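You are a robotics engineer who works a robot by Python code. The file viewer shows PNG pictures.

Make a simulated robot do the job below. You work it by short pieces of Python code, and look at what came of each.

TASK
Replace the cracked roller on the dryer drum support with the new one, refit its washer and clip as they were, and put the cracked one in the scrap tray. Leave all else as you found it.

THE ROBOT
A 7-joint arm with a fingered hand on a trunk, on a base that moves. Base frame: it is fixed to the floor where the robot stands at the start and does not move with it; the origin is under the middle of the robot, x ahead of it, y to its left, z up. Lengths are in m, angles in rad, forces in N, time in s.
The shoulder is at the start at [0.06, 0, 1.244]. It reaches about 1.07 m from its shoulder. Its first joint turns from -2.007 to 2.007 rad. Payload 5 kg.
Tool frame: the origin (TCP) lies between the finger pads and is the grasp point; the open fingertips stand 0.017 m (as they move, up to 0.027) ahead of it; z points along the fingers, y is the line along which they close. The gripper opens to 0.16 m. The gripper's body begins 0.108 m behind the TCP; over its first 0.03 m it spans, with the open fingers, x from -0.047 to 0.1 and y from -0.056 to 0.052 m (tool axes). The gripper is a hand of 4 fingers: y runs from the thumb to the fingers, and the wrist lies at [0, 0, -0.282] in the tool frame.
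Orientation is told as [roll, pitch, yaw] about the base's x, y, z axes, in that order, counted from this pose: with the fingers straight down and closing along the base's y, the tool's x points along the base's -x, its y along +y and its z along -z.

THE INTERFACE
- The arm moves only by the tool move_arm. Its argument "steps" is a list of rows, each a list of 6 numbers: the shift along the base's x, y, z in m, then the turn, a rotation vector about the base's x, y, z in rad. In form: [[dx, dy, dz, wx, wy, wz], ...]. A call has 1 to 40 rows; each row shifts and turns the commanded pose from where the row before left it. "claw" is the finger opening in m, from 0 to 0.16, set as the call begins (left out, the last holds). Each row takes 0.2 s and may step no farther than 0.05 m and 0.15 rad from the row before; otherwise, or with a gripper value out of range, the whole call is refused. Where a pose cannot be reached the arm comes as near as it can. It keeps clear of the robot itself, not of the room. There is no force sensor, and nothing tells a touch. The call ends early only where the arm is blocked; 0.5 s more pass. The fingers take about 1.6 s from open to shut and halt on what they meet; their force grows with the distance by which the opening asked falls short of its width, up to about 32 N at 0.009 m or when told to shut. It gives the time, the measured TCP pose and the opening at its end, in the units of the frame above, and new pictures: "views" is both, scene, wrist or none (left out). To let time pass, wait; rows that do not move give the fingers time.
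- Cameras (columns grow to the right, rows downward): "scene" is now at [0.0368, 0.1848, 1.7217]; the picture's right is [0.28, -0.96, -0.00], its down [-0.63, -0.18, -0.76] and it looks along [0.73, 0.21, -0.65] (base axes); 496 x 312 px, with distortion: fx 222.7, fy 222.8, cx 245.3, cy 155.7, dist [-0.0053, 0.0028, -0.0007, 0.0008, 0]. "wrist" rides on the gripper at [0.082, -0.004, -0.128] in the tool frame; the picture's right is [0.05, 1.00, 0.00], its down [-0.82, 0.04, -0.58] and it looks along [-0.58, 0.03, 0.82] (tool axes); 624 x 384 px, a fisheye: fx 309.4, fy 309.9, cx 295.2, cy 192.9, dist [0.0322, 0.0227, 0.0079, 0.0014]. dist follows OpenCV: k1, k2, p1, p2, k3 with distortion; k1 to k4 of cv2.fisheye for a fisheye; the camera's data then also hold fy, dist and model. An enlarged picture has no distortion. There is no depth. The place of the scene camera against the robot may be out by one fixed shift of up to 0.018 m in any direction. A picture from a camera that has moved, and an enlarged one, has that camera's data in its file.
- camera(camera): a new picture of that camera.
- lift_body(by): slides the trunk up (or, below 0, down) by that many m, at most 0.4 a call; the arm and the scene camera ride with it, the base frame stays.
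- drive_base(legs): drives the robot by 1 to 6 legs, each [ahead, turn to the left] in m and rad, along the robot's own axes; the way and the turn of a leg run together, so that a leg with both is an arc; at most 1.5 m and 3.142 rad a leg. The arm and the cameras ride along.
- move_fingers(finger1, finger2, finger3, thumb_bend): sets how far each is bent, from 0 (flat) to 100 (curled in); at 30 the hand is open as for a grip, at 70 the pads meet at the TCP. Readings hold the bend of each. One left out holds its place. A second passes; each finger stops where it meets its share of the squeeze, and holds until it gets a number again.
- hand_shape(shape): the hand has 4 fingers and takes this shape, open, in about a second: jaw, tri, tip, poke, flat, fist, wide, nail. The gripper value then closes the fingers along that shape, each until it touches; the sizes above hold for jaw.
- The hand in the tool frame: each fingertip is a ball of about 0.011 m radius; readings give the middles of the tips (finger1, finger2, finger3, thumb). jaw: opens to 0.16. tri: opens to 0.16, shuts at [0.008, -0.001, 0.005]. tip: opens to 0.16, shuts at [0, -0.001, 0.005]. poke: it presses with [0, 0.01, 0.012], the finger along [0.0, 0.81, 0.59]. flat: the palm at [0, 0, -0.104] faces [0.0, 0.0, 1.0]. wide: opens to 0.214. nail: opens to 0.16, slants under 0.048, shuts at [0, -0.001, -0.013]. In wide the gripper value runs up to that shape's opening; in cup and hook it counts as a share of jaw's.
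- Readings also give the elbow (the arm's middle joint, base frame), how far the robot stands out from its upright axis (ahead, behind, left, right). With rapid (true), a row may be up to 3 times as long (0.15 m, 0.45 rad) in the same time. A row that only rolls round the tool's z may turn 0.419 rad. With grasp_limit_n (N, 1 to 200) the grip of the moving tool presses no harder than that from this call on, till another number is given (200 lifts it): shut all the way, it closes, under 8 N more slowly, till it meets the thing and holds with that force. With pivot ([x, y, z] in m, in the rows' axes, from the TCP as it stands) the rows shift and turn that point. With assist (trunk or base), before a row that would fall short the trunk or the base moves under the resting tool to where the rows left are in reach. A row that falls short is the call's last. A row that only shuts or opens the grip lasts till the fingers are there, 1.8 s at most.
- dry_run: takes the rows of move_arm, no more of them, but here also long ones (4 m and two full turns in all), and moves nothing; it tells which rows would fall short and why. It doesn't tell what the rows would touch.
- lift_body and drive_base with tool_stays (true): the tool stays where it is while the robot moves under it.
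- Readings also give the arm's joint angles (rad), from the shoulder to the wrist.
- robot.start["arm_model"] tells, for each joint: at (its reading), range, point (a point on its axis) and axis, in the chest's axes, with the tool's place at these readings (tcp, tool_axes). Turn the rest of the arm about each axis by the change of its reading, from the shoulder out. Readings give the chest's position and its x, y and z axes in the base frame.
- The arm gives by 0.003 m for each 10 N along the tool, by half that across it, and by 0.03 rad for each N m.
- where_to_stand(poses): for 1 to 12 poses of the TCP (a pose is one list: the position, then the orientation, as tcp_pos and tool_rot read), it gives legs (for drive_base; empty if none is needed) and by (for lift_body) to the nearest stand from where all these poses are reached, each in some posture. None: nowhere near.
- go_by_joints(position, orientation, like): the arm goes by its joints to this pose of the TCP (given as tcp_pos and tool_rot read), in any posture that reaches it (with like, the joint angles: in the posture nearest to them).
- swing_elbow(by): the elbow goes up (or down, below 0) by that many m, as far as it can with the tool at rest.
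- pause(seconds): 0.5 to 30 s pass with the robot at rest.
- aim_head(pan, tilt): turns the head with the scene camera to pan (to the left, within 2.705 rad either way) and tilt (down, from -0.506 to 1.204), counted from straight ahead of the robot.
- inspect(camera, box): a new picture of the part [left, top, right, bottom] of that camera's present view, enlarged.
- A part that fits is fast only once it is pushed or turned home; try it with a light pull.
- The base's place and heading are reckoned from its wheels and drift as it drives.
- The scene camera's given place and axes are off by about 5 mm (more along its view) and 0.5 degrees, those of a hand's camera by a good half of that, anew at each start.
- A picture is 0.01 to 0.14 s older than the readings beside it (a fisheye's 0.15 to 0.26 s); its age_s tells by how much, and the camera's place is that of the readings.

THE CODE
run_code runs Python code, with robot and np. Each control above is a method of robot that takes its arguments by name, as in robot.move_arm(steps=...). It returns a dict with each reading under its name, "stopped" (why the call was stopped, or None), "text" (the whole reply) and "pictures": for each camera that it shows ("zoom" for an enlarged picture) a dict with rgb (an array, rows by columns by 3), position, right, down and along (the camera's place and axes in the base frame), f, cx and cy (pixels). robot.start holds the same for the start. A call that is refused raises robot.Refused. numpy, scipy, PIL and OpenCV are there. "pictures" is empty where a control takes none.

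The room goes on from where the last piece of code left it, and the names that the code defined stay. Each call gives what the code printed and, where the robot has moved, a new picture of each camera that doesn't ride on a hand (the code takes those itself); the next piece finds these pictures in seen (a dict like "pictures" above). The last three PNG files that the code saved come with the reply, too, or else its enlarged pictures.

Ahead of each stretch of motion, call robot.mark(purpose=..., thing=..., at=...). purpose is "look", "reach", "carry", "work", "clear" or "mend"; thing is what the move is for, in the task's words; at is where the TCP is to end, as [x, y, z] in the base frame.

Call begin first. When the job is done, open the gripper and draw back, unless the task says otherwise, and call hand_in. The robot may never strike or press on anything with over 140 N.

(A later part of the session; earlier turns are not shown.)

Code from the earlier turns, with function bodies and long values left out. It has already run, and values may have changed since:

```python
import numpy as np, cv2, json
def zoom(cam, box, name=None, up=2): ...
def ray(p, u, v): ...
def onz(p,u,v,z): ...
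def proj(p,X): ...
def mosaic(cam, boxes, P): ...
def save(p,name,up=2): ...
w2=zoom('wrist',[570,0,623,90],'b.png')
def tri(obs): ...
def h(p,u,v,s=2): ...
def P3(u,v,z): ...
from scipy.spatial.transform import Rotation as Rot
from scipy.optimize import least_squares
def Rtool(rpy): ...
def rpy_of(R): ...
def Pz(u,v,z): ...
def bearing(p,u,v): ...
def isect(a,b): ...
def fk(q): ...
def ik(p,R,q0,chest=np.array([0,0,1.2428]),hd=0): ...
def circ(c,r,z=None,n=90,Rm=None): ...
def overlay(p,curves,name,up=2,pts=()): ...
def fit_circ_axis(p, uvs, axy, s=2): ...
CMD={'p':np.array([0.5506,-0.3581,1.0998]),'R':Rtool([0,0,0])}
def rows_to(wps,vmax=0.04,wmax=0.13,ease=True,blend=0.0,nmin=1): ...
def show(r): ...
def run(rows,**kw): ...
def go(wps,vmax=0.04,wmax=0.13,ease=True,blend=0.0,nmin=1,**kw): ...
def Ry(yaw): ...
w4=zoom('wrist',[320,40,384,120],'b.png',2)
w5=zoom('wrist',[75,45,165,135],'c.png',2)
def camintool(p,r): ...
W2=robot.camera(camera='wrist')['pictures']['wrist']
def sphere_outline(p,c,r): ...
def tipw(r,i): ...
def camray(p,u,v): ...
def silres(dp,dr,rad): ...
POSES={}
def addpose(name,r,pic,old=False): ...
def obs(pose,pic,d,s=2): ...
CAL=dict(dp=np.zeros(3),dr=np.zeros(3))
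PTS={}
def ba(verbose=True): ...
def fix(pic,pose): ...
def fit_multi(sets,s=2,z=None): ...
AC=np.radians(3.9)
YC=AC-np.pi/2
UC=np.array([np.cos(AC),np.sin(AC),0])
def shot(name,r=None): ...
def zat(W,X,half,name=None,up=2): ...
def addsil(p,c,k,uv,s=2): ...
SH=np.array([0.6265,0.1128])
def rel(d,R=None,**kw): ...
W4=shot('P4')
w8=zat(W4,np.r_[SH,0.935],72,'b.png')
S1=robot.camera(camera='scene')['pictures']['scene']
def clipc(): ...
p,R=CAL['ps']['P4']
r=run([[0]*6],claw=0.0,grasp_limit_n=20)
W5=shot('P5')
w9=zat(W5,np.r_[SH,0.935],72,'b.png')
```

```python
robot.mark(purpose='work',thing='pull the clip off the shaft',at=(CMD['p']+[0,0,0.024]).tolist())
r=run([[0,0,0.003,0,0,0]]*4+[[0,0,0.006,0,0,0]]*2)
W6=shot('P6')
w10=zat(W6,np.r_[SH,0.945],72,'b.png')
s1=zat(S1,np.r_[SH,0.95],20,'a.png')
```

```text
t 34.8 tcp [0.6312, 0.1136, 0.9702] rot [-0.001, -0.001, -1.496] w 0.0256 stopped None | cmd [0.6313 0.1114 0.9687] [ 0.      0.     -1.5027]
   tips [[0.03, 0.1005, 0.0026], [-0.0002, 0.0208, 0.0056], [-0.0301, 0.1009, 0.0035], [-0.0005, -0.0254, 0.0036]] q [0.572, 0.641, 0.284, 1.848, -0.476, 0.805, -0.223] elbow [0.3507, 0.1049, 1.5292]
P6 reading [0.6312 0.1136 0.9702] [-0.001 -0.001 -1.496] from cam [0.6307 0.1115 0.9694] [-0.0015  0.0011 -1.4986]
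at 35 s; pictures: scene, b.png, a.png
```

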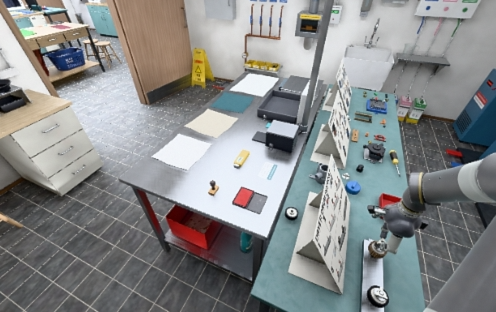

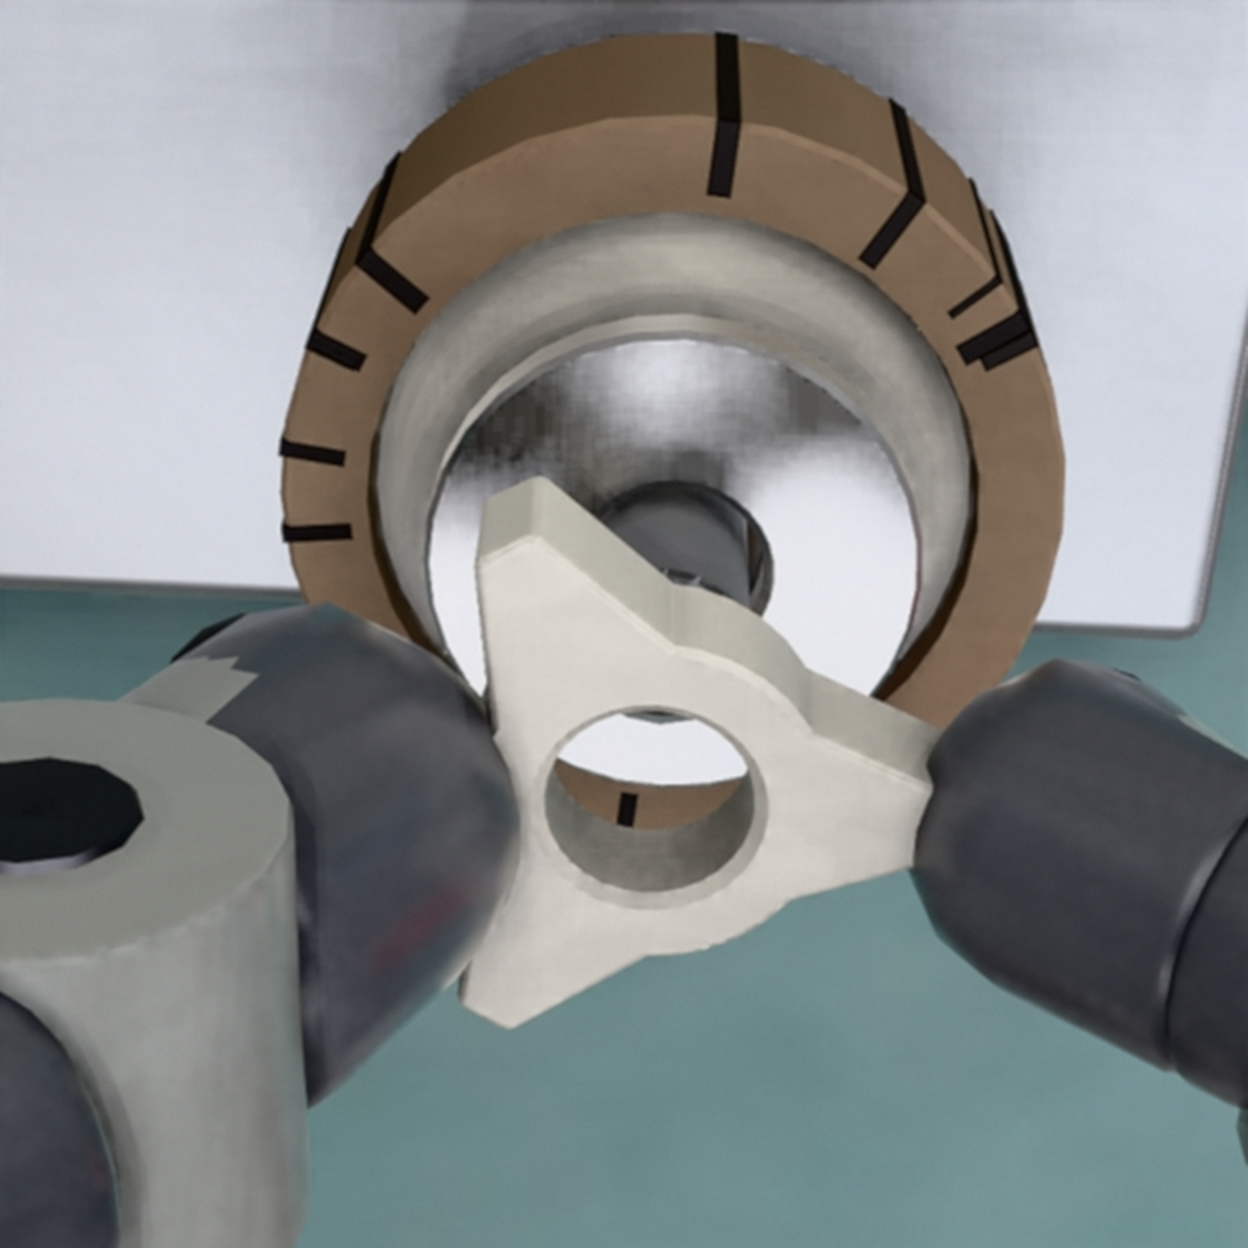

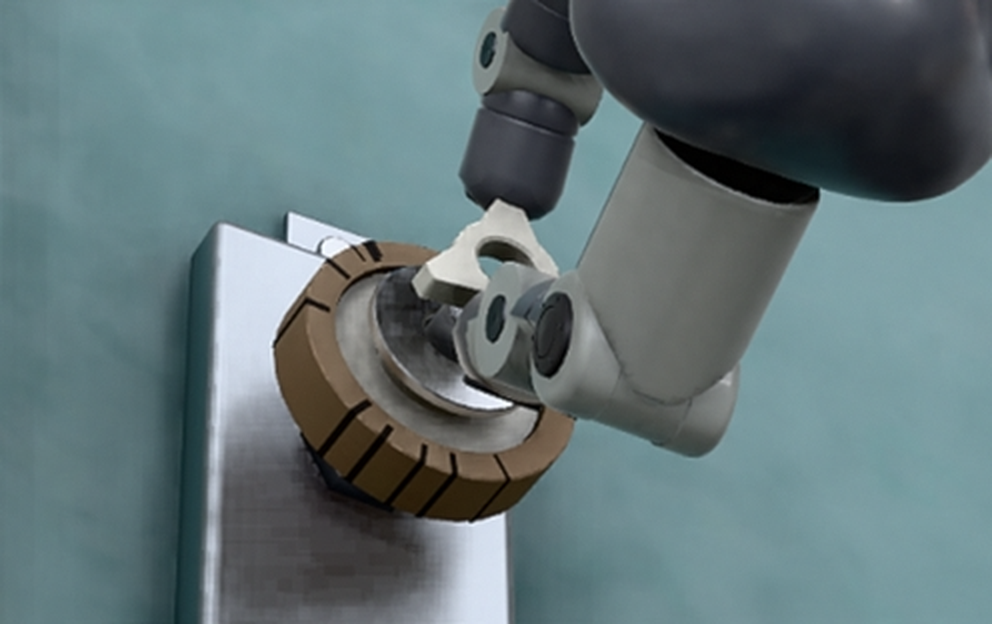

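```python
TOOL=(np.zeros(3),np.eye(3))
def clip_model():
    pts={}
    for nm,a in (('A',0),('B',120),('C',240)):
        a=np.radians(a); u=np.array([np.cos(a),np.sin(a),0]); v=np.array([-np.sin(a),np.cos(a),0])
        pts['tip'+nm+'1']=0.0188*u-0.0018*v; pts['tip'+nm+'2']=0.0188*u+0.0018*v
    return pts
CM=clip_model()
def fit_clip(pic,pts,hole,R0_,c0,rh=0.0071,s=2,lvl=None):
    """pic already fixed; model frame: top face z=0, z up"""
    def f(x):
        R=Rot.from_rotvec(x[3:]).as_matrix()@R0_; c=x[:3]; res=[]; o=pic['position']
        for k,(u,v) in pts.items():
            d=ray(*h(pic,u,v,s)); t=((c-o)@R[:,2])/(d@R[:,2]); res+=list((R.T@(o+t*d-c)-CM[k])[:2])
        for u,v in hole:
            d=ray(*h(pic,u,v,s)); t=((c-o)@R[:,2])/(d@R[:,2]); res.append(np.linalg.norm(o+t*d-c)-rh)
        if lvl: res+=list(R[:2,2]*lvl)
        return np.array(res)*1000
    r=least_squares(f,np.r_[c0,0,0,0],x_scale=[1e-3]*3+[1e-2]*3)
    return r.x[:3],Rot.from_rotvec(r.x[3:]).as_matrix()@R0_,np.abs(r.fun).max()
Rnow=Ry(YC)
FR=(np.zeros(3),Rnow)   # tool at origin, base axes
for nm,pic,pts,hole in (('before',w8,{'tipA1':(959,725),'tipA2':(965,681),'tipB1':(532,424),'tipB2':(478,456),'tipC1':(479,884),'tipC2':(526,908)},[(540,686),(657,587),(773,688),(657,787)]),
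  ('gripped',w9,{'tipB1':(541,420),'tipB2':(485,452),'tipC1':(486,890),'tipC2':(535,915)},[(547,689),(667,587),(786,690),(667,790)]),
  ('lifted',w10,{'tipB1':(533,536),'tipB2':(480,565),'tipC1':(463,1005),'tipC2':(511,1028)},[(537,803),(653,705),(769,808),(650,908)])):
    c,R,e=fit_clip(fix(pic,FR),pts,hole,Rot.from_euler('z',AC).as_matrix(),np.array([-0.005,0,-0.007]))
    print(nm,c*1000,np.degrees(Rot.from_matrix(R).as_euler('xyz')),e)
```

```text
before [-5.8906 -0.6134 -6.5807] [0.6402 0.1219 3.5306] 0.20567906082338502
gripped [-4.8107  1.1136 -3.7187] [ 0.423  -0.3006  3.7792] 0.17375885474028505
lifted [-4.7482  1.5048 -3.7275] [-0.029   0.0873  2.023 ] 0.140753969264858
at 35 s; pictures: none, as the robot has not moved
```

```python
w5f=fix(w5,'P1'); X=PTS['plate_nl']; d=ray(*h(w5f,378,213)); o=w5f['position']; tt=((X-o)[:2]@d[:2])/(d[:2]@d[:2]); print('plate bottom',(o+tt*d), X, PTS['tab_nl'])
w4f=fix(w4,'P1'); X=onz(*h(w4f,620,250),X[2]); d=ray(*h(w4f,572,190)); o=w4f['position']; tt=((X-o)[:2]@d[:2])/(d[:2]@d[:2]); print('plate bottom',(o+tt*d))
w2f=fix(w2,'P0'); X=onz(*h(w2f,826,935),PTS['plate_nl'][2]); d=ray(*h(w2f,765,942)); o=w2f['position']; tt=((X-o)[:2]@d[:2])/(d[:2]@d[:2]); print('plate bottom',(o+tt*d))
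PK=np.array([0.575,0.012,0.8665])
robot.mark(purpose='carry',thing='clip, to the bench beside the support',at=PK.tolist())
r=go([([PK[0],PK[1],0.970],None),(PK+[0,0,0.012],None)],vmax=0.03,blend=0.05,grasp_limit_n=10)
W7=shot('P7'); save(W7,'a.png')
```

```text
plate bottom [0.3995 0.132  0.8486] [0.3999 0.1308 0.869 ] [0.3782 0.107  0.8514]
plate bottom [0.6777 0.1512 0.8453]
plate bottom [0.4041 0.0622 0.8504]
t 36.7 tcp [0.5756, 0.0133, 0.8776] rot [-0.002, -0.001, -1.496] w 0.0246 stopped None | cmd [0.575  0.012  0.8785] [ 0.      0.     -1.5027]
   tips [[0.03, 0.1005, 0.0026], [-0.0006, 0.0223, 0.0057], [-0.0301, 0.1009, 0.0035], [-0.0003, -0.0259, 0.0048]] q [0.745, 0.778, 0.223, 1.92, -0.487, 0.559, -0.297] elbow [0.3623, 0.0473, 1.4914]
P7 reading [0.5756 0.0133 0.8776] [-0.002 -0.001 -1.496] from cam [0.5747 0.0134 0.8776] [-0.001   0.0029 -1.4977]
at 37 s; pictures: scene, a.png
```

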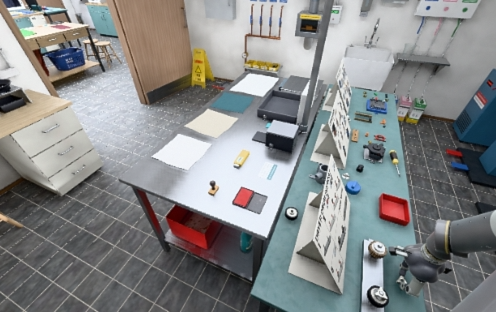

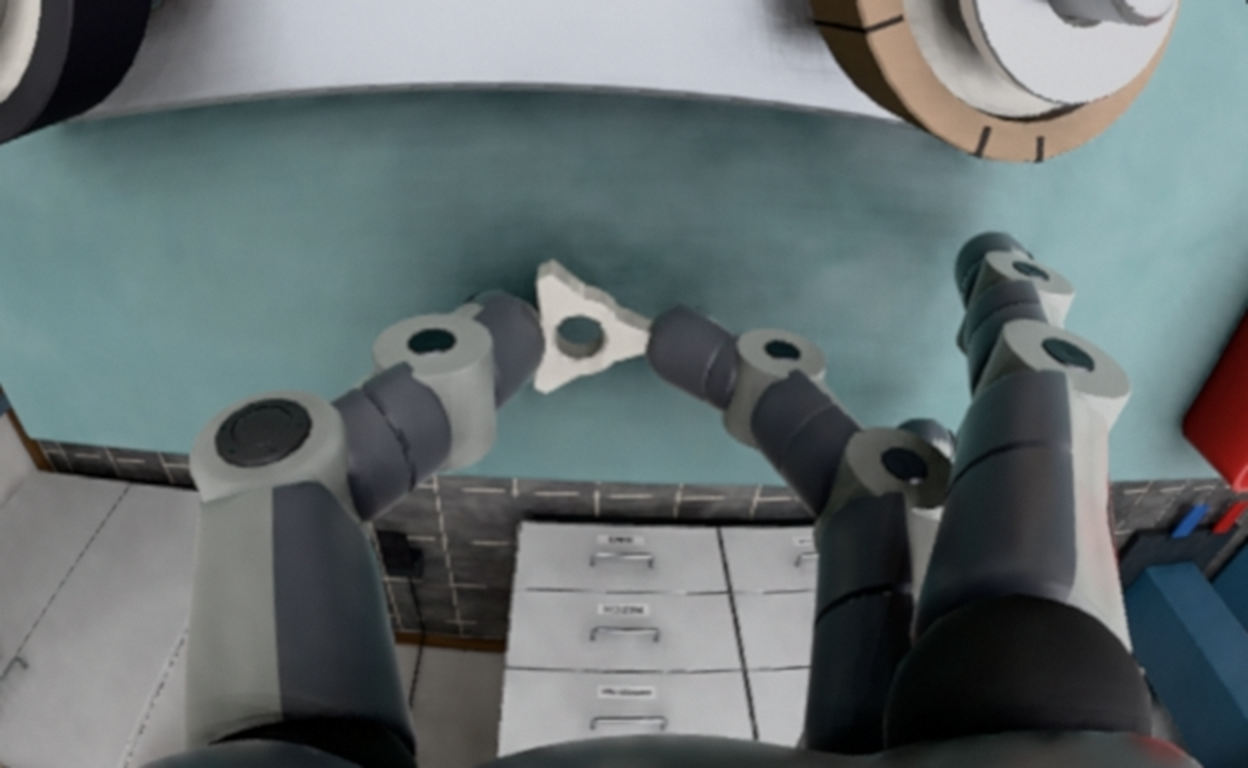

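```python
w11=zoom('wrist',[240,110,350,220],'a.png')
w12=zoom('wrist',[440,0,600,100],'b.png')
```

```text
at 37 s; pictures: a.png, b.png
```

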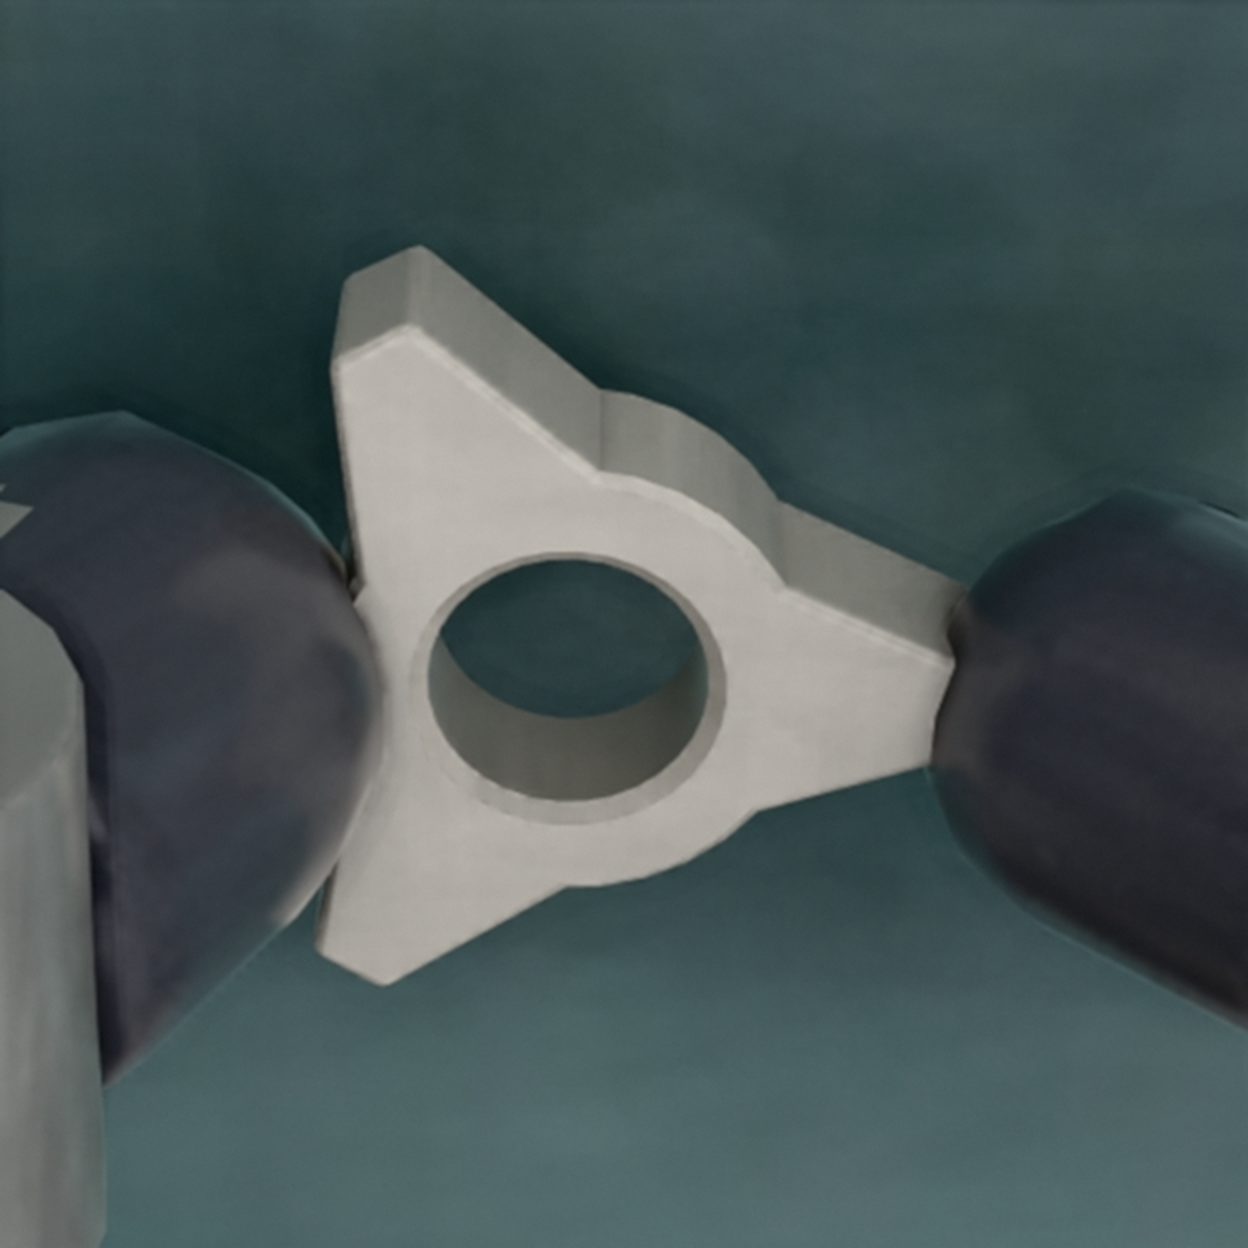

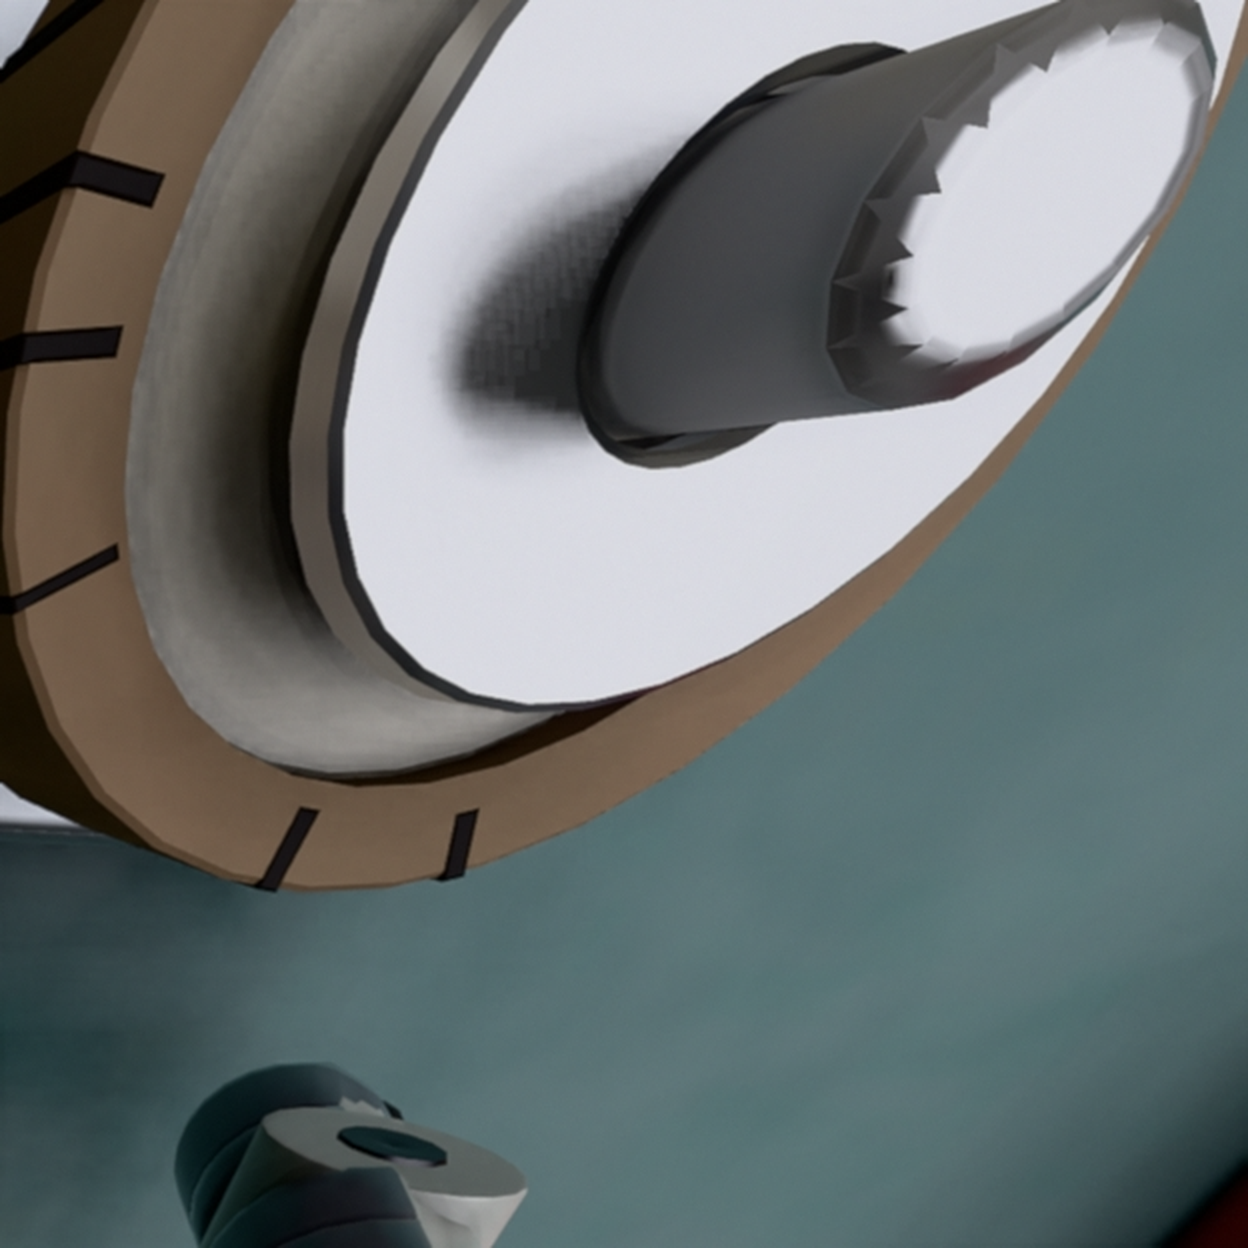

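```python
obs('P7',w12,{'crack1in':(467,812),'crack1out':(451,879),'crack2in':(310,809),'crack2out':(265,890),'crack3in':(118,552),'crack4in':(119,341),'crack5in':(159,191)})
obs('P6',w10,{'crack2in':(629,794),'crack2out':(625,826),'crack4in':(351,531),'crack5in':(344,457),'crack7in':(422,305),'crack7out':(359,259)})
for n in ('P5',): POSES.pop(n,None)
ba(False); print(CAL['ps']['P7'][0],PTS['shaft'],PTS['crack1in'],PTS['tab_nl'],clipc())
c,R,e=fit_clip(fix(w11,FR),{'tipB1':(411,327),'tipB2':(334,366),'tipC1':(317,950),'tipC2':(384,985)},[(412,680),(570,551),(727,682),(570,826)],Rot.from_euler('z',AC).as_matrix(),np.array([-0.005,0,-0.007]))
print(c*1000,np.degrees(Rot.from_matrix(R).as_euler('xyz')),e)
# bench right edge from three views
def edgeplane(p,a,b):
    n=np.cross(ray(*h(p,*a)),ray(*h(p,*b))); return n/np.linalg.norm(n),p['position']
E=[edgeplane(fix(W2,'P2'),(175,391),(1230,428)),edgeplane(fix(W7,'P7'),(45,441),(1215,480)),edgeplane(fix(w2,'P0'),(552,617),(290,1240))]
for x in (0.4,0.6):
    A=np.array([n[1:] for n,o in E]); b=np.array([n@o-n[0]*x for n,o in E]); print(x,np.linalg.lstsq(A,b,rcond=None)[:2])
```

```text
cam dp [-1.4273 -1.6623  0.8219] dr [0.7289 5.614  4.5869] sd [0.3938 0.4379 0.5941 1.3394 2.097  2.0109] T [-0.0079  0.0028  0.0075] cost 48.015576778804615 411
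[0.5755 0.0132 0.8782] [0.6267 0.1129 0.9421] [0.6362 0.0891 0.9196] [0.378  0.1074 0.8509] [0.6265 0.1125 0.9393]
[-4.5456  1.8731 -3.4837] [ 0.9465 -1.182   2.2887] 0.1653663956430948
0.4 (array([-0.0724,  0.8465]), array([0.]))
0.6 (array([-0.0572,  0.8477]), array([0.]))
at 37 s; pictures: none, as the robot has not moved
```

```python
r=rel([0,0,-0.0125],vmax=0.008)
robot.mark(purpose='clear',thing='clip',at=(CMD['p']+[0,0,0.03]).tolist())
r=run([[0]*6],claw=0.052)
W8=shot('P8'); w13=zoom('wrist',[230,100,360,230],'a.png')
PKc=CMD['p'].copy()
```

```text
t 37.6 tcp [0.5762, 0.0143, 0.8692] rot [-0.003, 0.0, -1.499] w 0.0248 stopped None | cmd [0.575 0.012 0.866] [ 0.      0.     -1.5027]
   tips [[0.03, 0.1005, 0.0026], [-0.0006, 0.0223, 0.0057], [-0.0301, 0.1009, 0.0035], [-0.0003, -0.0259, 0.0048]] q [0.738, 0.803, 0.215, 1.911, -0.487, 0.541, -0.288] elbow [0.3697, 0.0428, 1.4835]
t 39.1 tcp [0.5776, 0.0141, 0.867] rot [-0.001, 0.0, -1.499] w 0.0584 stopped None | cmd [0.575 0.012 0.866] [ 0.      0.     -1.5027]
   tips [[0.0299, 0.1231, -0.0132], [0.0003, 0.0368, 0.0048], [-0.03, 0.1235, -0.0132], [-0.0002, -0.0422, 0.0039]] q [0.738, 0.803, 0.215, 1.911, -0.487, 0.538, -0.286] elbow [0.3697, 0.0428, 1.4835]
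P8 reading [0.5776 0.0141 0.867 ] [-0.001  0.    -1.499] from cam [0.5754 0.0117 0.8678] [-0.001   0.0008 -1.4991]
at 39 s; pictures: scene, a.png
```

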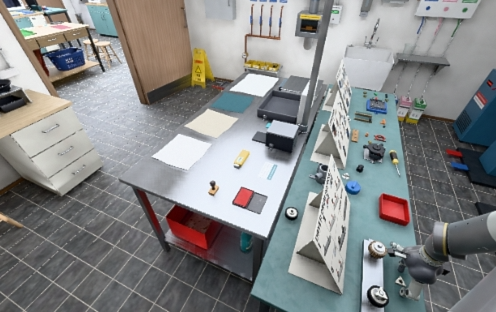

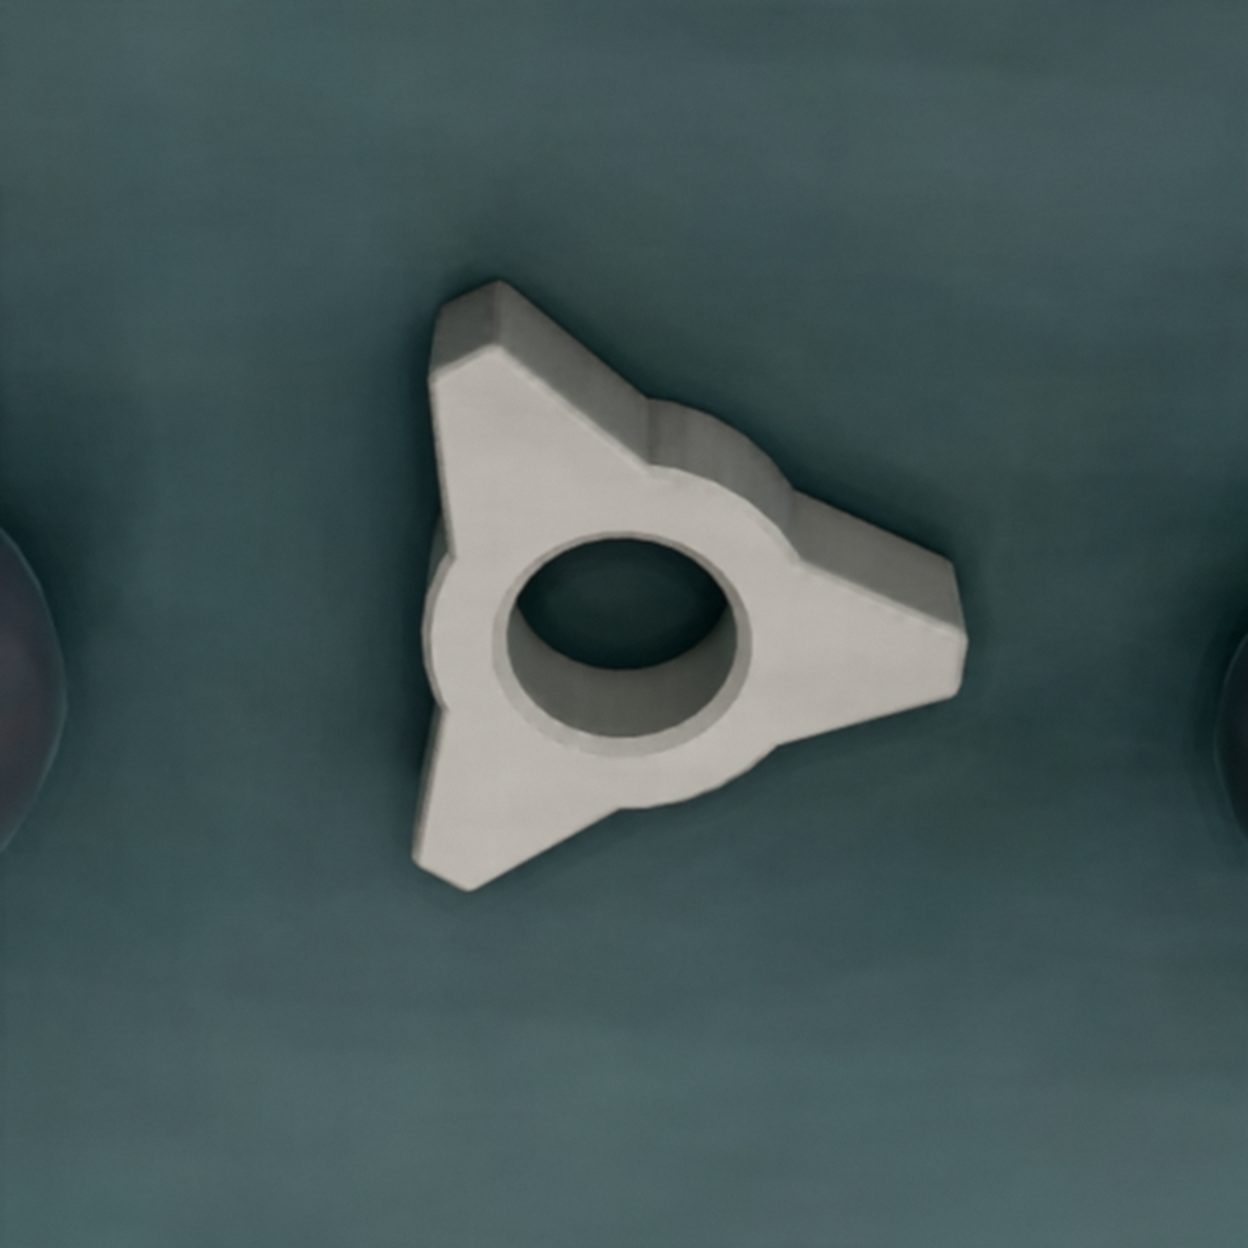

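```python
pts13={'tipA1':(957,694),'tipA2':(966,637),'tipB1':(496,346),'tipB2':(431,382),'tipC1':(413,859),'tipC2':(468,891)}
c,R,e=fit_clip(fix(w13,FR),pts13,[(492,636),(622,531),(753,640),(622,757)],Rot.from_euler('z',AC).as_matrix(),np.array([-0.005,0,-0.007]))
print(c*1000,np.degrees(Rot.from_matrix(R).as_euler('xyz')),e)
c,R,e=fit_clip(fix(w13,FR),{k:v for k,v in pts13.items() if 'A' not in k},[(492,636),(622,531),(753,640),(622,757)],Rot.from_euler('z',AC).as_matrix(),np.array([-0.005,0,-0.007]))
print(c*1000,np.degrees(Rot.from_matrix(R).as_euler('xyz')),e)
pf=fix(w13,FR); X=onz(*h(pf,496,346),c[2]); d=ray(*h(pf,499,281)); o=pf['position']; tt=((X-o)[:2]@d[:2])/(d[:2]@d[:2]); print('thickness',X[2]-(o+tt*d)[2])
w12f=fix(w12,'P7'); SH=(PTS['shaft'][:2]+clipc()[:2])/2; print(SH)
print('washer top',fit_multi([(w12f,[(343,470),(390,245),(470,75),(385,630),(550,703),(750,645),(960,490)]),(fix(w10,'P6'),[(428,570),(470,430),(675,337),(850,400),(918,570),(650,786)])]))
print('washer bottom',fit_circ_axis(w12f,[(290,470),(335,245),(440,50),(320,605)],SH))
print('washer hole',fit_circ_axis(w12f,[(578,370),(660,468),(640,200),(780,65),(870,42)],SH))
print('tyre top',fit_circ_axis(w12f,[(15,540),(45,240),(130,830),(370,888),(700,755),(1000,480)],SH))
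```

```text
[-2.1954  1.9684 -7.9667] [1.3352 0.5138 2.3815] 0.24142748069530712
[-2.2026  2.3961 -7.0748] [ 1.8537 -0.463   2.3534] 0.2792860784892343
thickness 0.008312481783548181
[0.6266 0.1127]
washer top (array([0.6265, 0.1128, 0.9299, 0.0178]), 0.00027)
washer bottom (array([0.9256, 0.0179]), np.float64(9.379815626135712e-05))
washer hole (array([0.9298, 0.0073]), np.float64(9.142555328433763e-05))
tyre top (array([0.9192, 0.0296]), np.float64(0.0003535078046965588))
at 39 s; pictures: none, as the robot has not moved
```

```python
CLIP_PARK_REL=np.array([-0.0022,0.0020,-0.008])   # clip top centre from the TCP at PKc
OFF=np.array([-0.0003,0.0012,0.0008]); CMD['p']=CMD['p']+OFF; PKc=PKc+OFF
GW=np.r_[SH,0.9368]+0.0005*UC
robot.mark(purpose='reach',thing='washer on the cracked roller',at=GW.tolist())
r=go([([0.578,0.02,0.98],None),(np.r_[GW[:2],0.98],None),(GW+[0,0,0.008],None)],vmax=0.03,blend=0.035,claw=0.052) if False else None
rows=rows_to([([0.578,0.02,0.985],None),(np.r_[GW[:2],0.985],None),(GW+[0,0,0.006],None)],vmax=0.03,blend=0.035)+[[0,0,-0.004,0,0,0],[0,0,-0.002,0,0,0]]
r=run(rows)
W9=shot('P9'); w14=zat(W9,np.r_[SH,0.928],72,'a.png')
```

```text
t 42.0 tcp [0.6279, 0.1136, 0.9345] rot [-0.001, 0.0, -1.499] w 0.0512 stopped None | cmd [0.6271 0.1127 0.9368] [ 0.      0.     -1.5027]
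   tips [[0.0306, 0.1244, -0.0144], [0.0007, 0.0357, 0.0059], [-0.03, 0.1234, -0.0139], [-0.0003, -0.0388, 0.0041]] q [0.572, 0.702, 0.279, 1.859, -0.497, 0.726, -0.168] elbow [0.3686, 0.1004, 1.5156]
P9 reading [0.6279 0.1136 0.9345] [-0.001  0.    -1.499] from cam [0.6262 0.1126 0.9349] [ 0.0002  0.0001 -1.499 ]
at 42 s; pictures: scene, a.png
```

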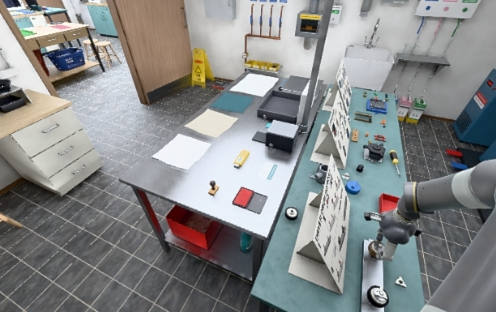

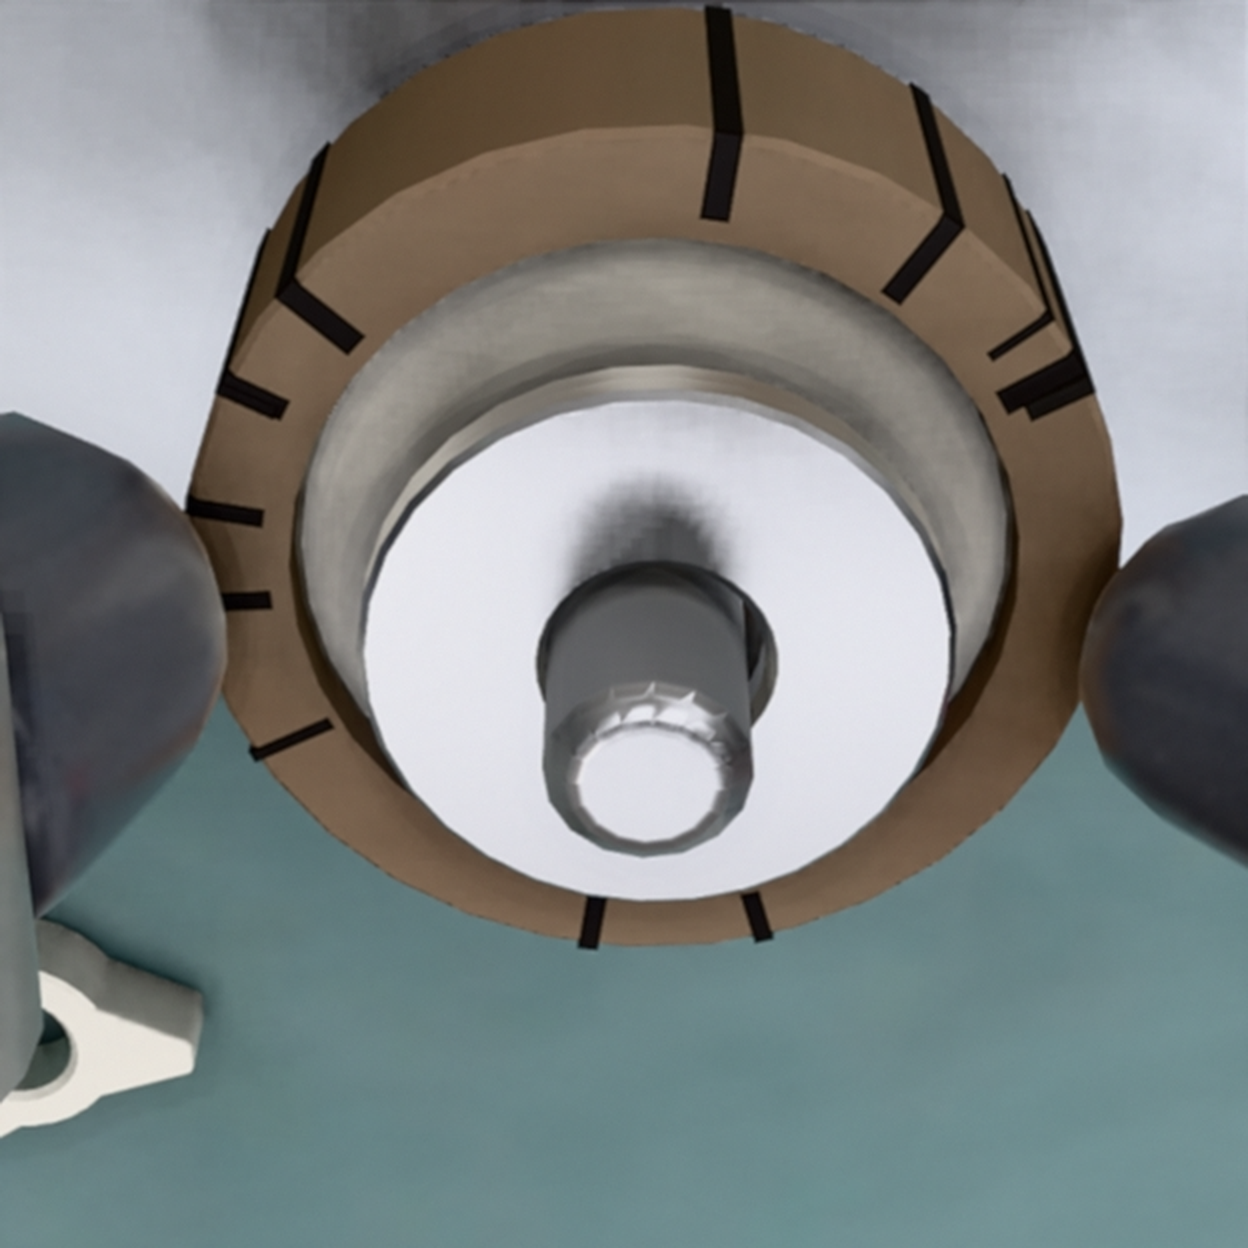

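```python
obs('P9',w14,{'shaft':(649,783),'crack1in':(750,894),'crack1out':(764,939),'crack2out':(588,948),'crack3in':(331,723),'crack3out':(252,754),'crack4in':(271,600),'crack5in':(263,518),'crack7in':(356,345),'crack7out':(279,294)})
ba(False); print(CAL['ps']['P9'][0],rpy_of(CAL['ps']['P9'][1]),PTS['shaft'],PTS['crack1in'])
def fit_disc(pic,uvs,r,c0,s=2,tilt=False):
    def f(x):
        n=np.array([x[3],x[4],1.]); n/=np.linalg.norm(n); o=pic['position']; res=[]
        for u,v in uvs:
            d=ray(*h(pic,u,v,s)); t=((x[:3]-o)@n)/(d@n); res.append(np.linalg.norm(o+t*d-x[:3])-r)
        return np.r_[np.array(res)*1000,x[3:]*(0.01 if tilt else 1000)]
    q=least_squares(f,np.r_[c0,0,0],x_scale=[1e-3]*3+[1e-2]*2); return q.x[:3]*1000,np.degrees(q.x[3:]),round(np.abs(q.fun).max(),2)
print(fit_disc(fix(w14,FR),[(364,650),(430,485),(660,400),(860,470),(949,640),(880,810),(650,899),(440,810)],0.0176,[0,0,-0.006]))
```

```text
cam dp [-1.5062 -1.6074  0.7721] dr [1.0167 6.173  4.6937] sd [0.3927 0.437  0.5928 1.3178 2.0877 2.0067] T [-0.0078  0.0028  0.007 ] cost 67.8377211462539 453
[0.6267 0.113  0.9344] [-0.0032 -0.0005 -1.498 ] [0.6267 0.1129 0.9423] [0.6363 0.0891 0.9196]
(array([ 0.0911, -0.0312, -4.4274]), array([-0.0003, -0.0001]), np.float64(0.32))
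at 42 s; pictures: none, as the robot has not moved
```

```python
r=rel([0,0,0.0015],ease=False)
r=run([[0]*6],claw=0.0,grasp_limit_n=8)
W10=shot('P10'); w15=zat(W10,np.r_[SH,0.928],72,'a.png')
```

```text
t 42.5 tcp [0.6279, 0.1132, 0.9366] rot [-0.003, 0.0, -1.499] w 0.0512 stopped None | cmd [0.6271 0.1127 0.9383] [ 0.      0.     -1.5027]
   tips [[0.0306, 0.1244, -0.0144], [0.0007, 0.0357, 0.0059], [-0.03, 0.1234, -0.0139], [-0.0003, -0.0388, 0.0041]] q [0.572, 0.7, 0.279, 1.859, -0.497, 0.728, -0.168] elbow [0.3686, 0.1004, 1.5156]
t 43.6 tcp [0.6283, 0.1133, 0.9374] rot [-0.001, 0.0, -1.499] w 0.0396 stopped None | cmd [0.6271 0.1127 0.9383] [ 0.      0.     -1.5027]
   tips [[0.0295, 0.1161, -0.0081], [-0.0001, 0.0283, 0.0054], [-0.0304, 0.1177, -0.0077], [0.0002, -0.0316, 0.0029]] q [0.572, 0.698, 0.281, 1.857, -0.497, 0.73, -0.169] elbow [0.3673, 0.1033, 1.5139]
P10 reading [0.6283 0.1133 0.9374] [-0.001  0.    -1.499] from cam [0.6291 0.1137 0.9365] [ 0.0002 -0.0006 -1.4979]
at 44 s; pictures: scene, a.png
```

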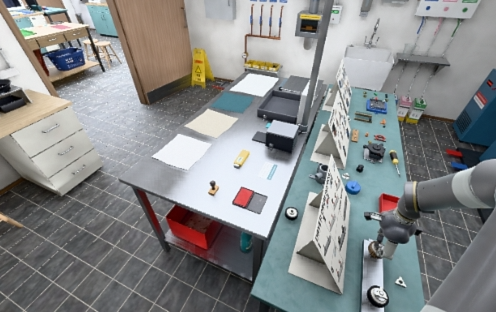

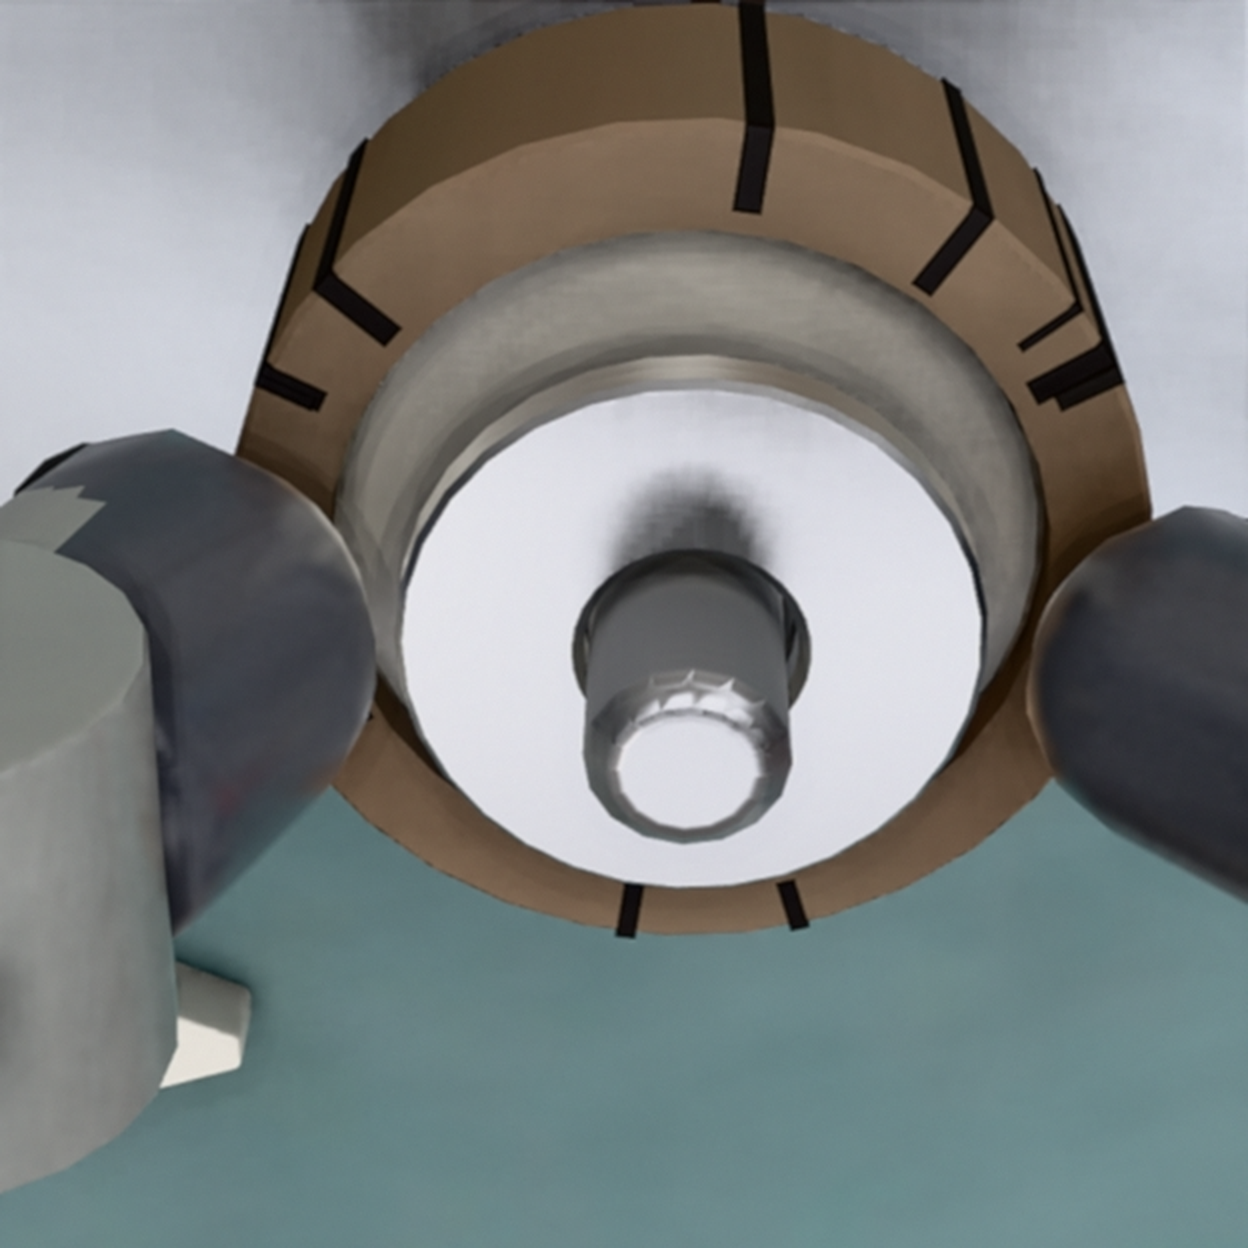

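```python
r=robot.camera(camera='wrist'); print(r['text']); print({k:v for k,v in r.items() if k not in('pictures','text')})
w15=zat(W10,np.r_[SH,0.928],72,'a.png')
s1=zat(S1,np.r_[SH,0.93],18,'b.png')
```

```text
taken
{'stopped': None, 'taken': ''}
at 44 s; pictures: a.png, b.png
```

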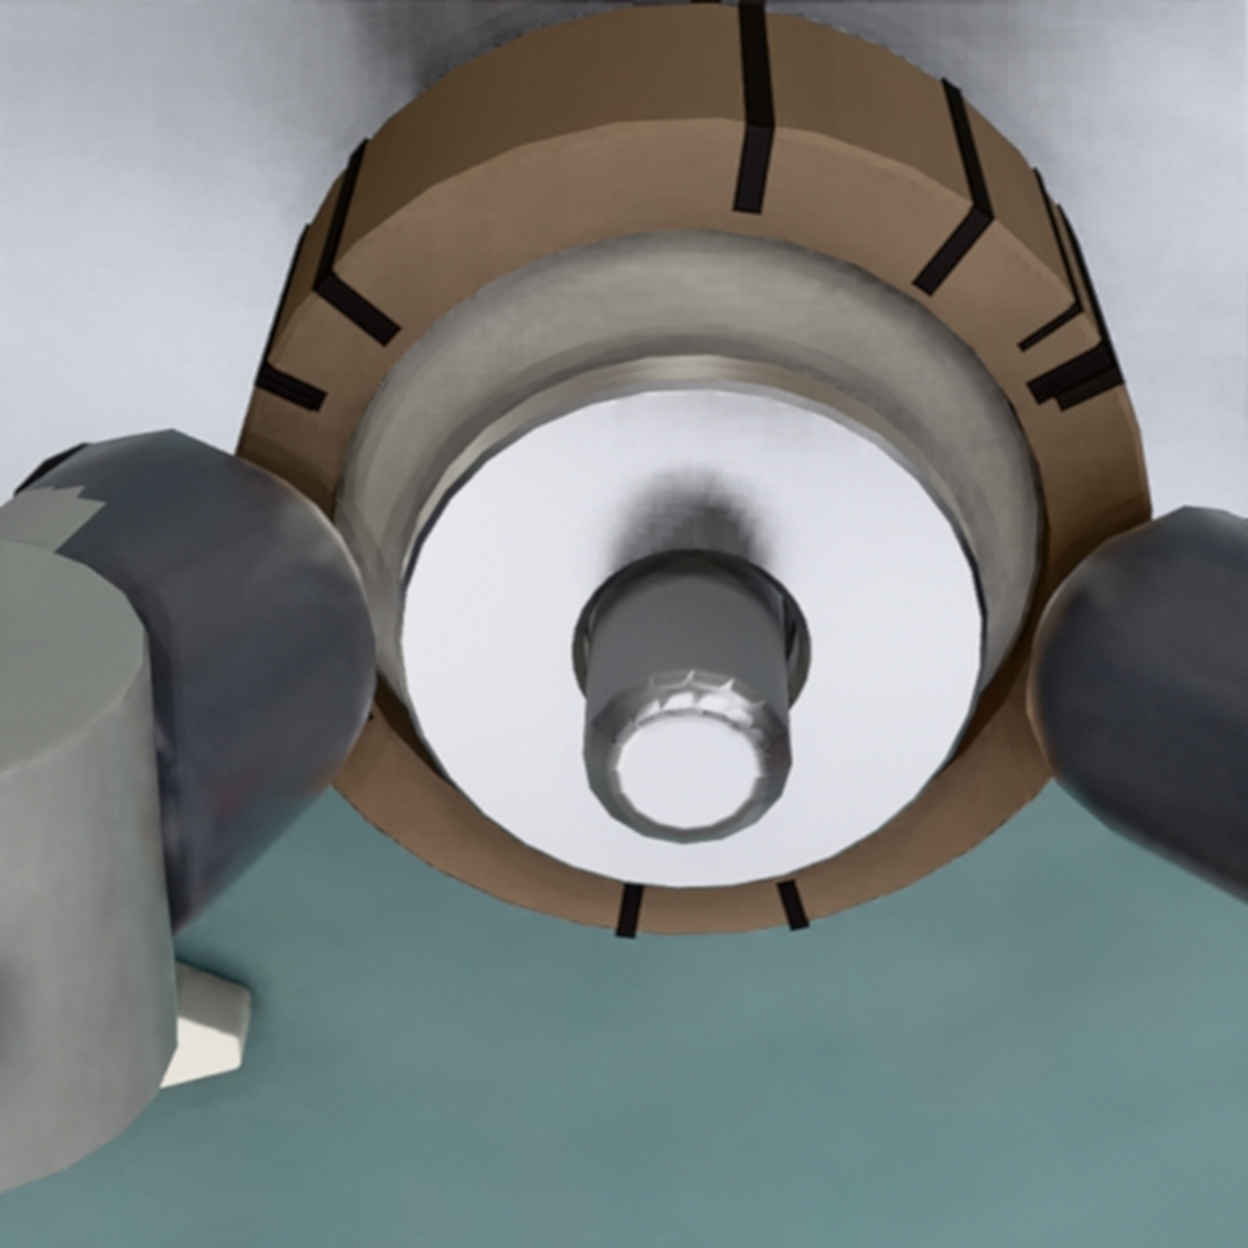

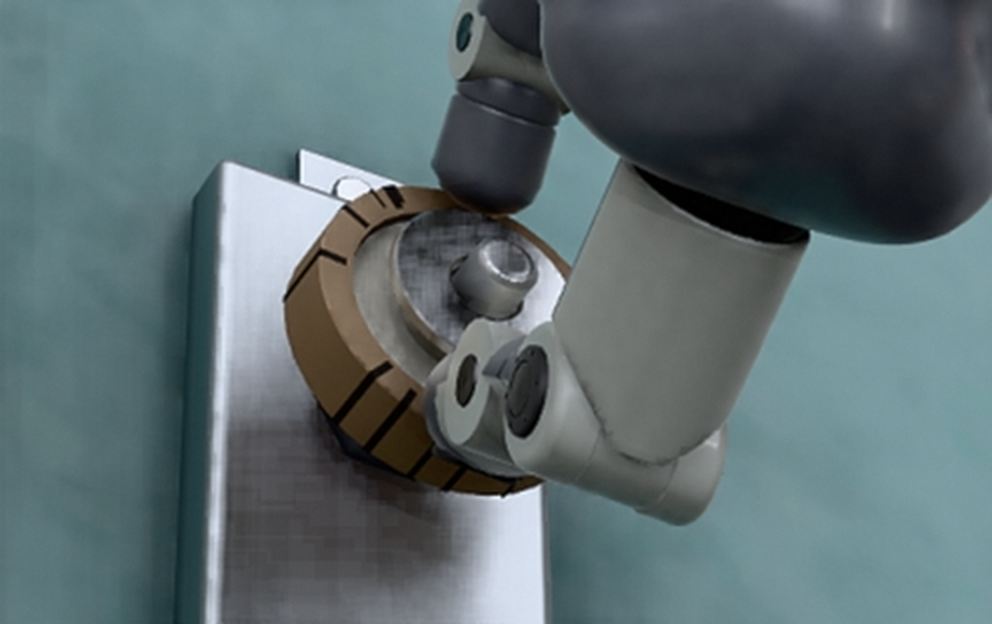

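```python
r=run([[0,0,0.0011,0,0,0]]+[[0]*6]*3,claw=0.0,grasp_limit_n=10)
W10=shot('P10'); w15=zat(W10,np.r_[SH,0.928],72,'a.png')
```

```text
t 44.6 tcp [0.6284, 0.1132, 0.9376] rot [0.0, -0.001, -1.498] w 0.0379 stopped None | cmd [0.6271 0.1127 0.9394] [ 0.      0.     -1.5027]
   tips [[0.0296, 0.0978, 0.0029], [-0.0004, 0.0289, 0.0068], [-0.0299, 0.0986, 0.0031], [0.0, -0.0289, 0.0034]] q [0.572, 0.698, 0.281, 1.857, -0.496, 0.728, -0.169] elbow [0.3673, 0.1033, 1.5139]
P10 reading [0.6284 0.1132 0.9376] [ 0.    -0.001 -1.498] from cam [0.6292 0.1137 0.9367] [ 0.0009 -0.0002 -1.4981]
at 45 s; pictures: scene, a.png
```

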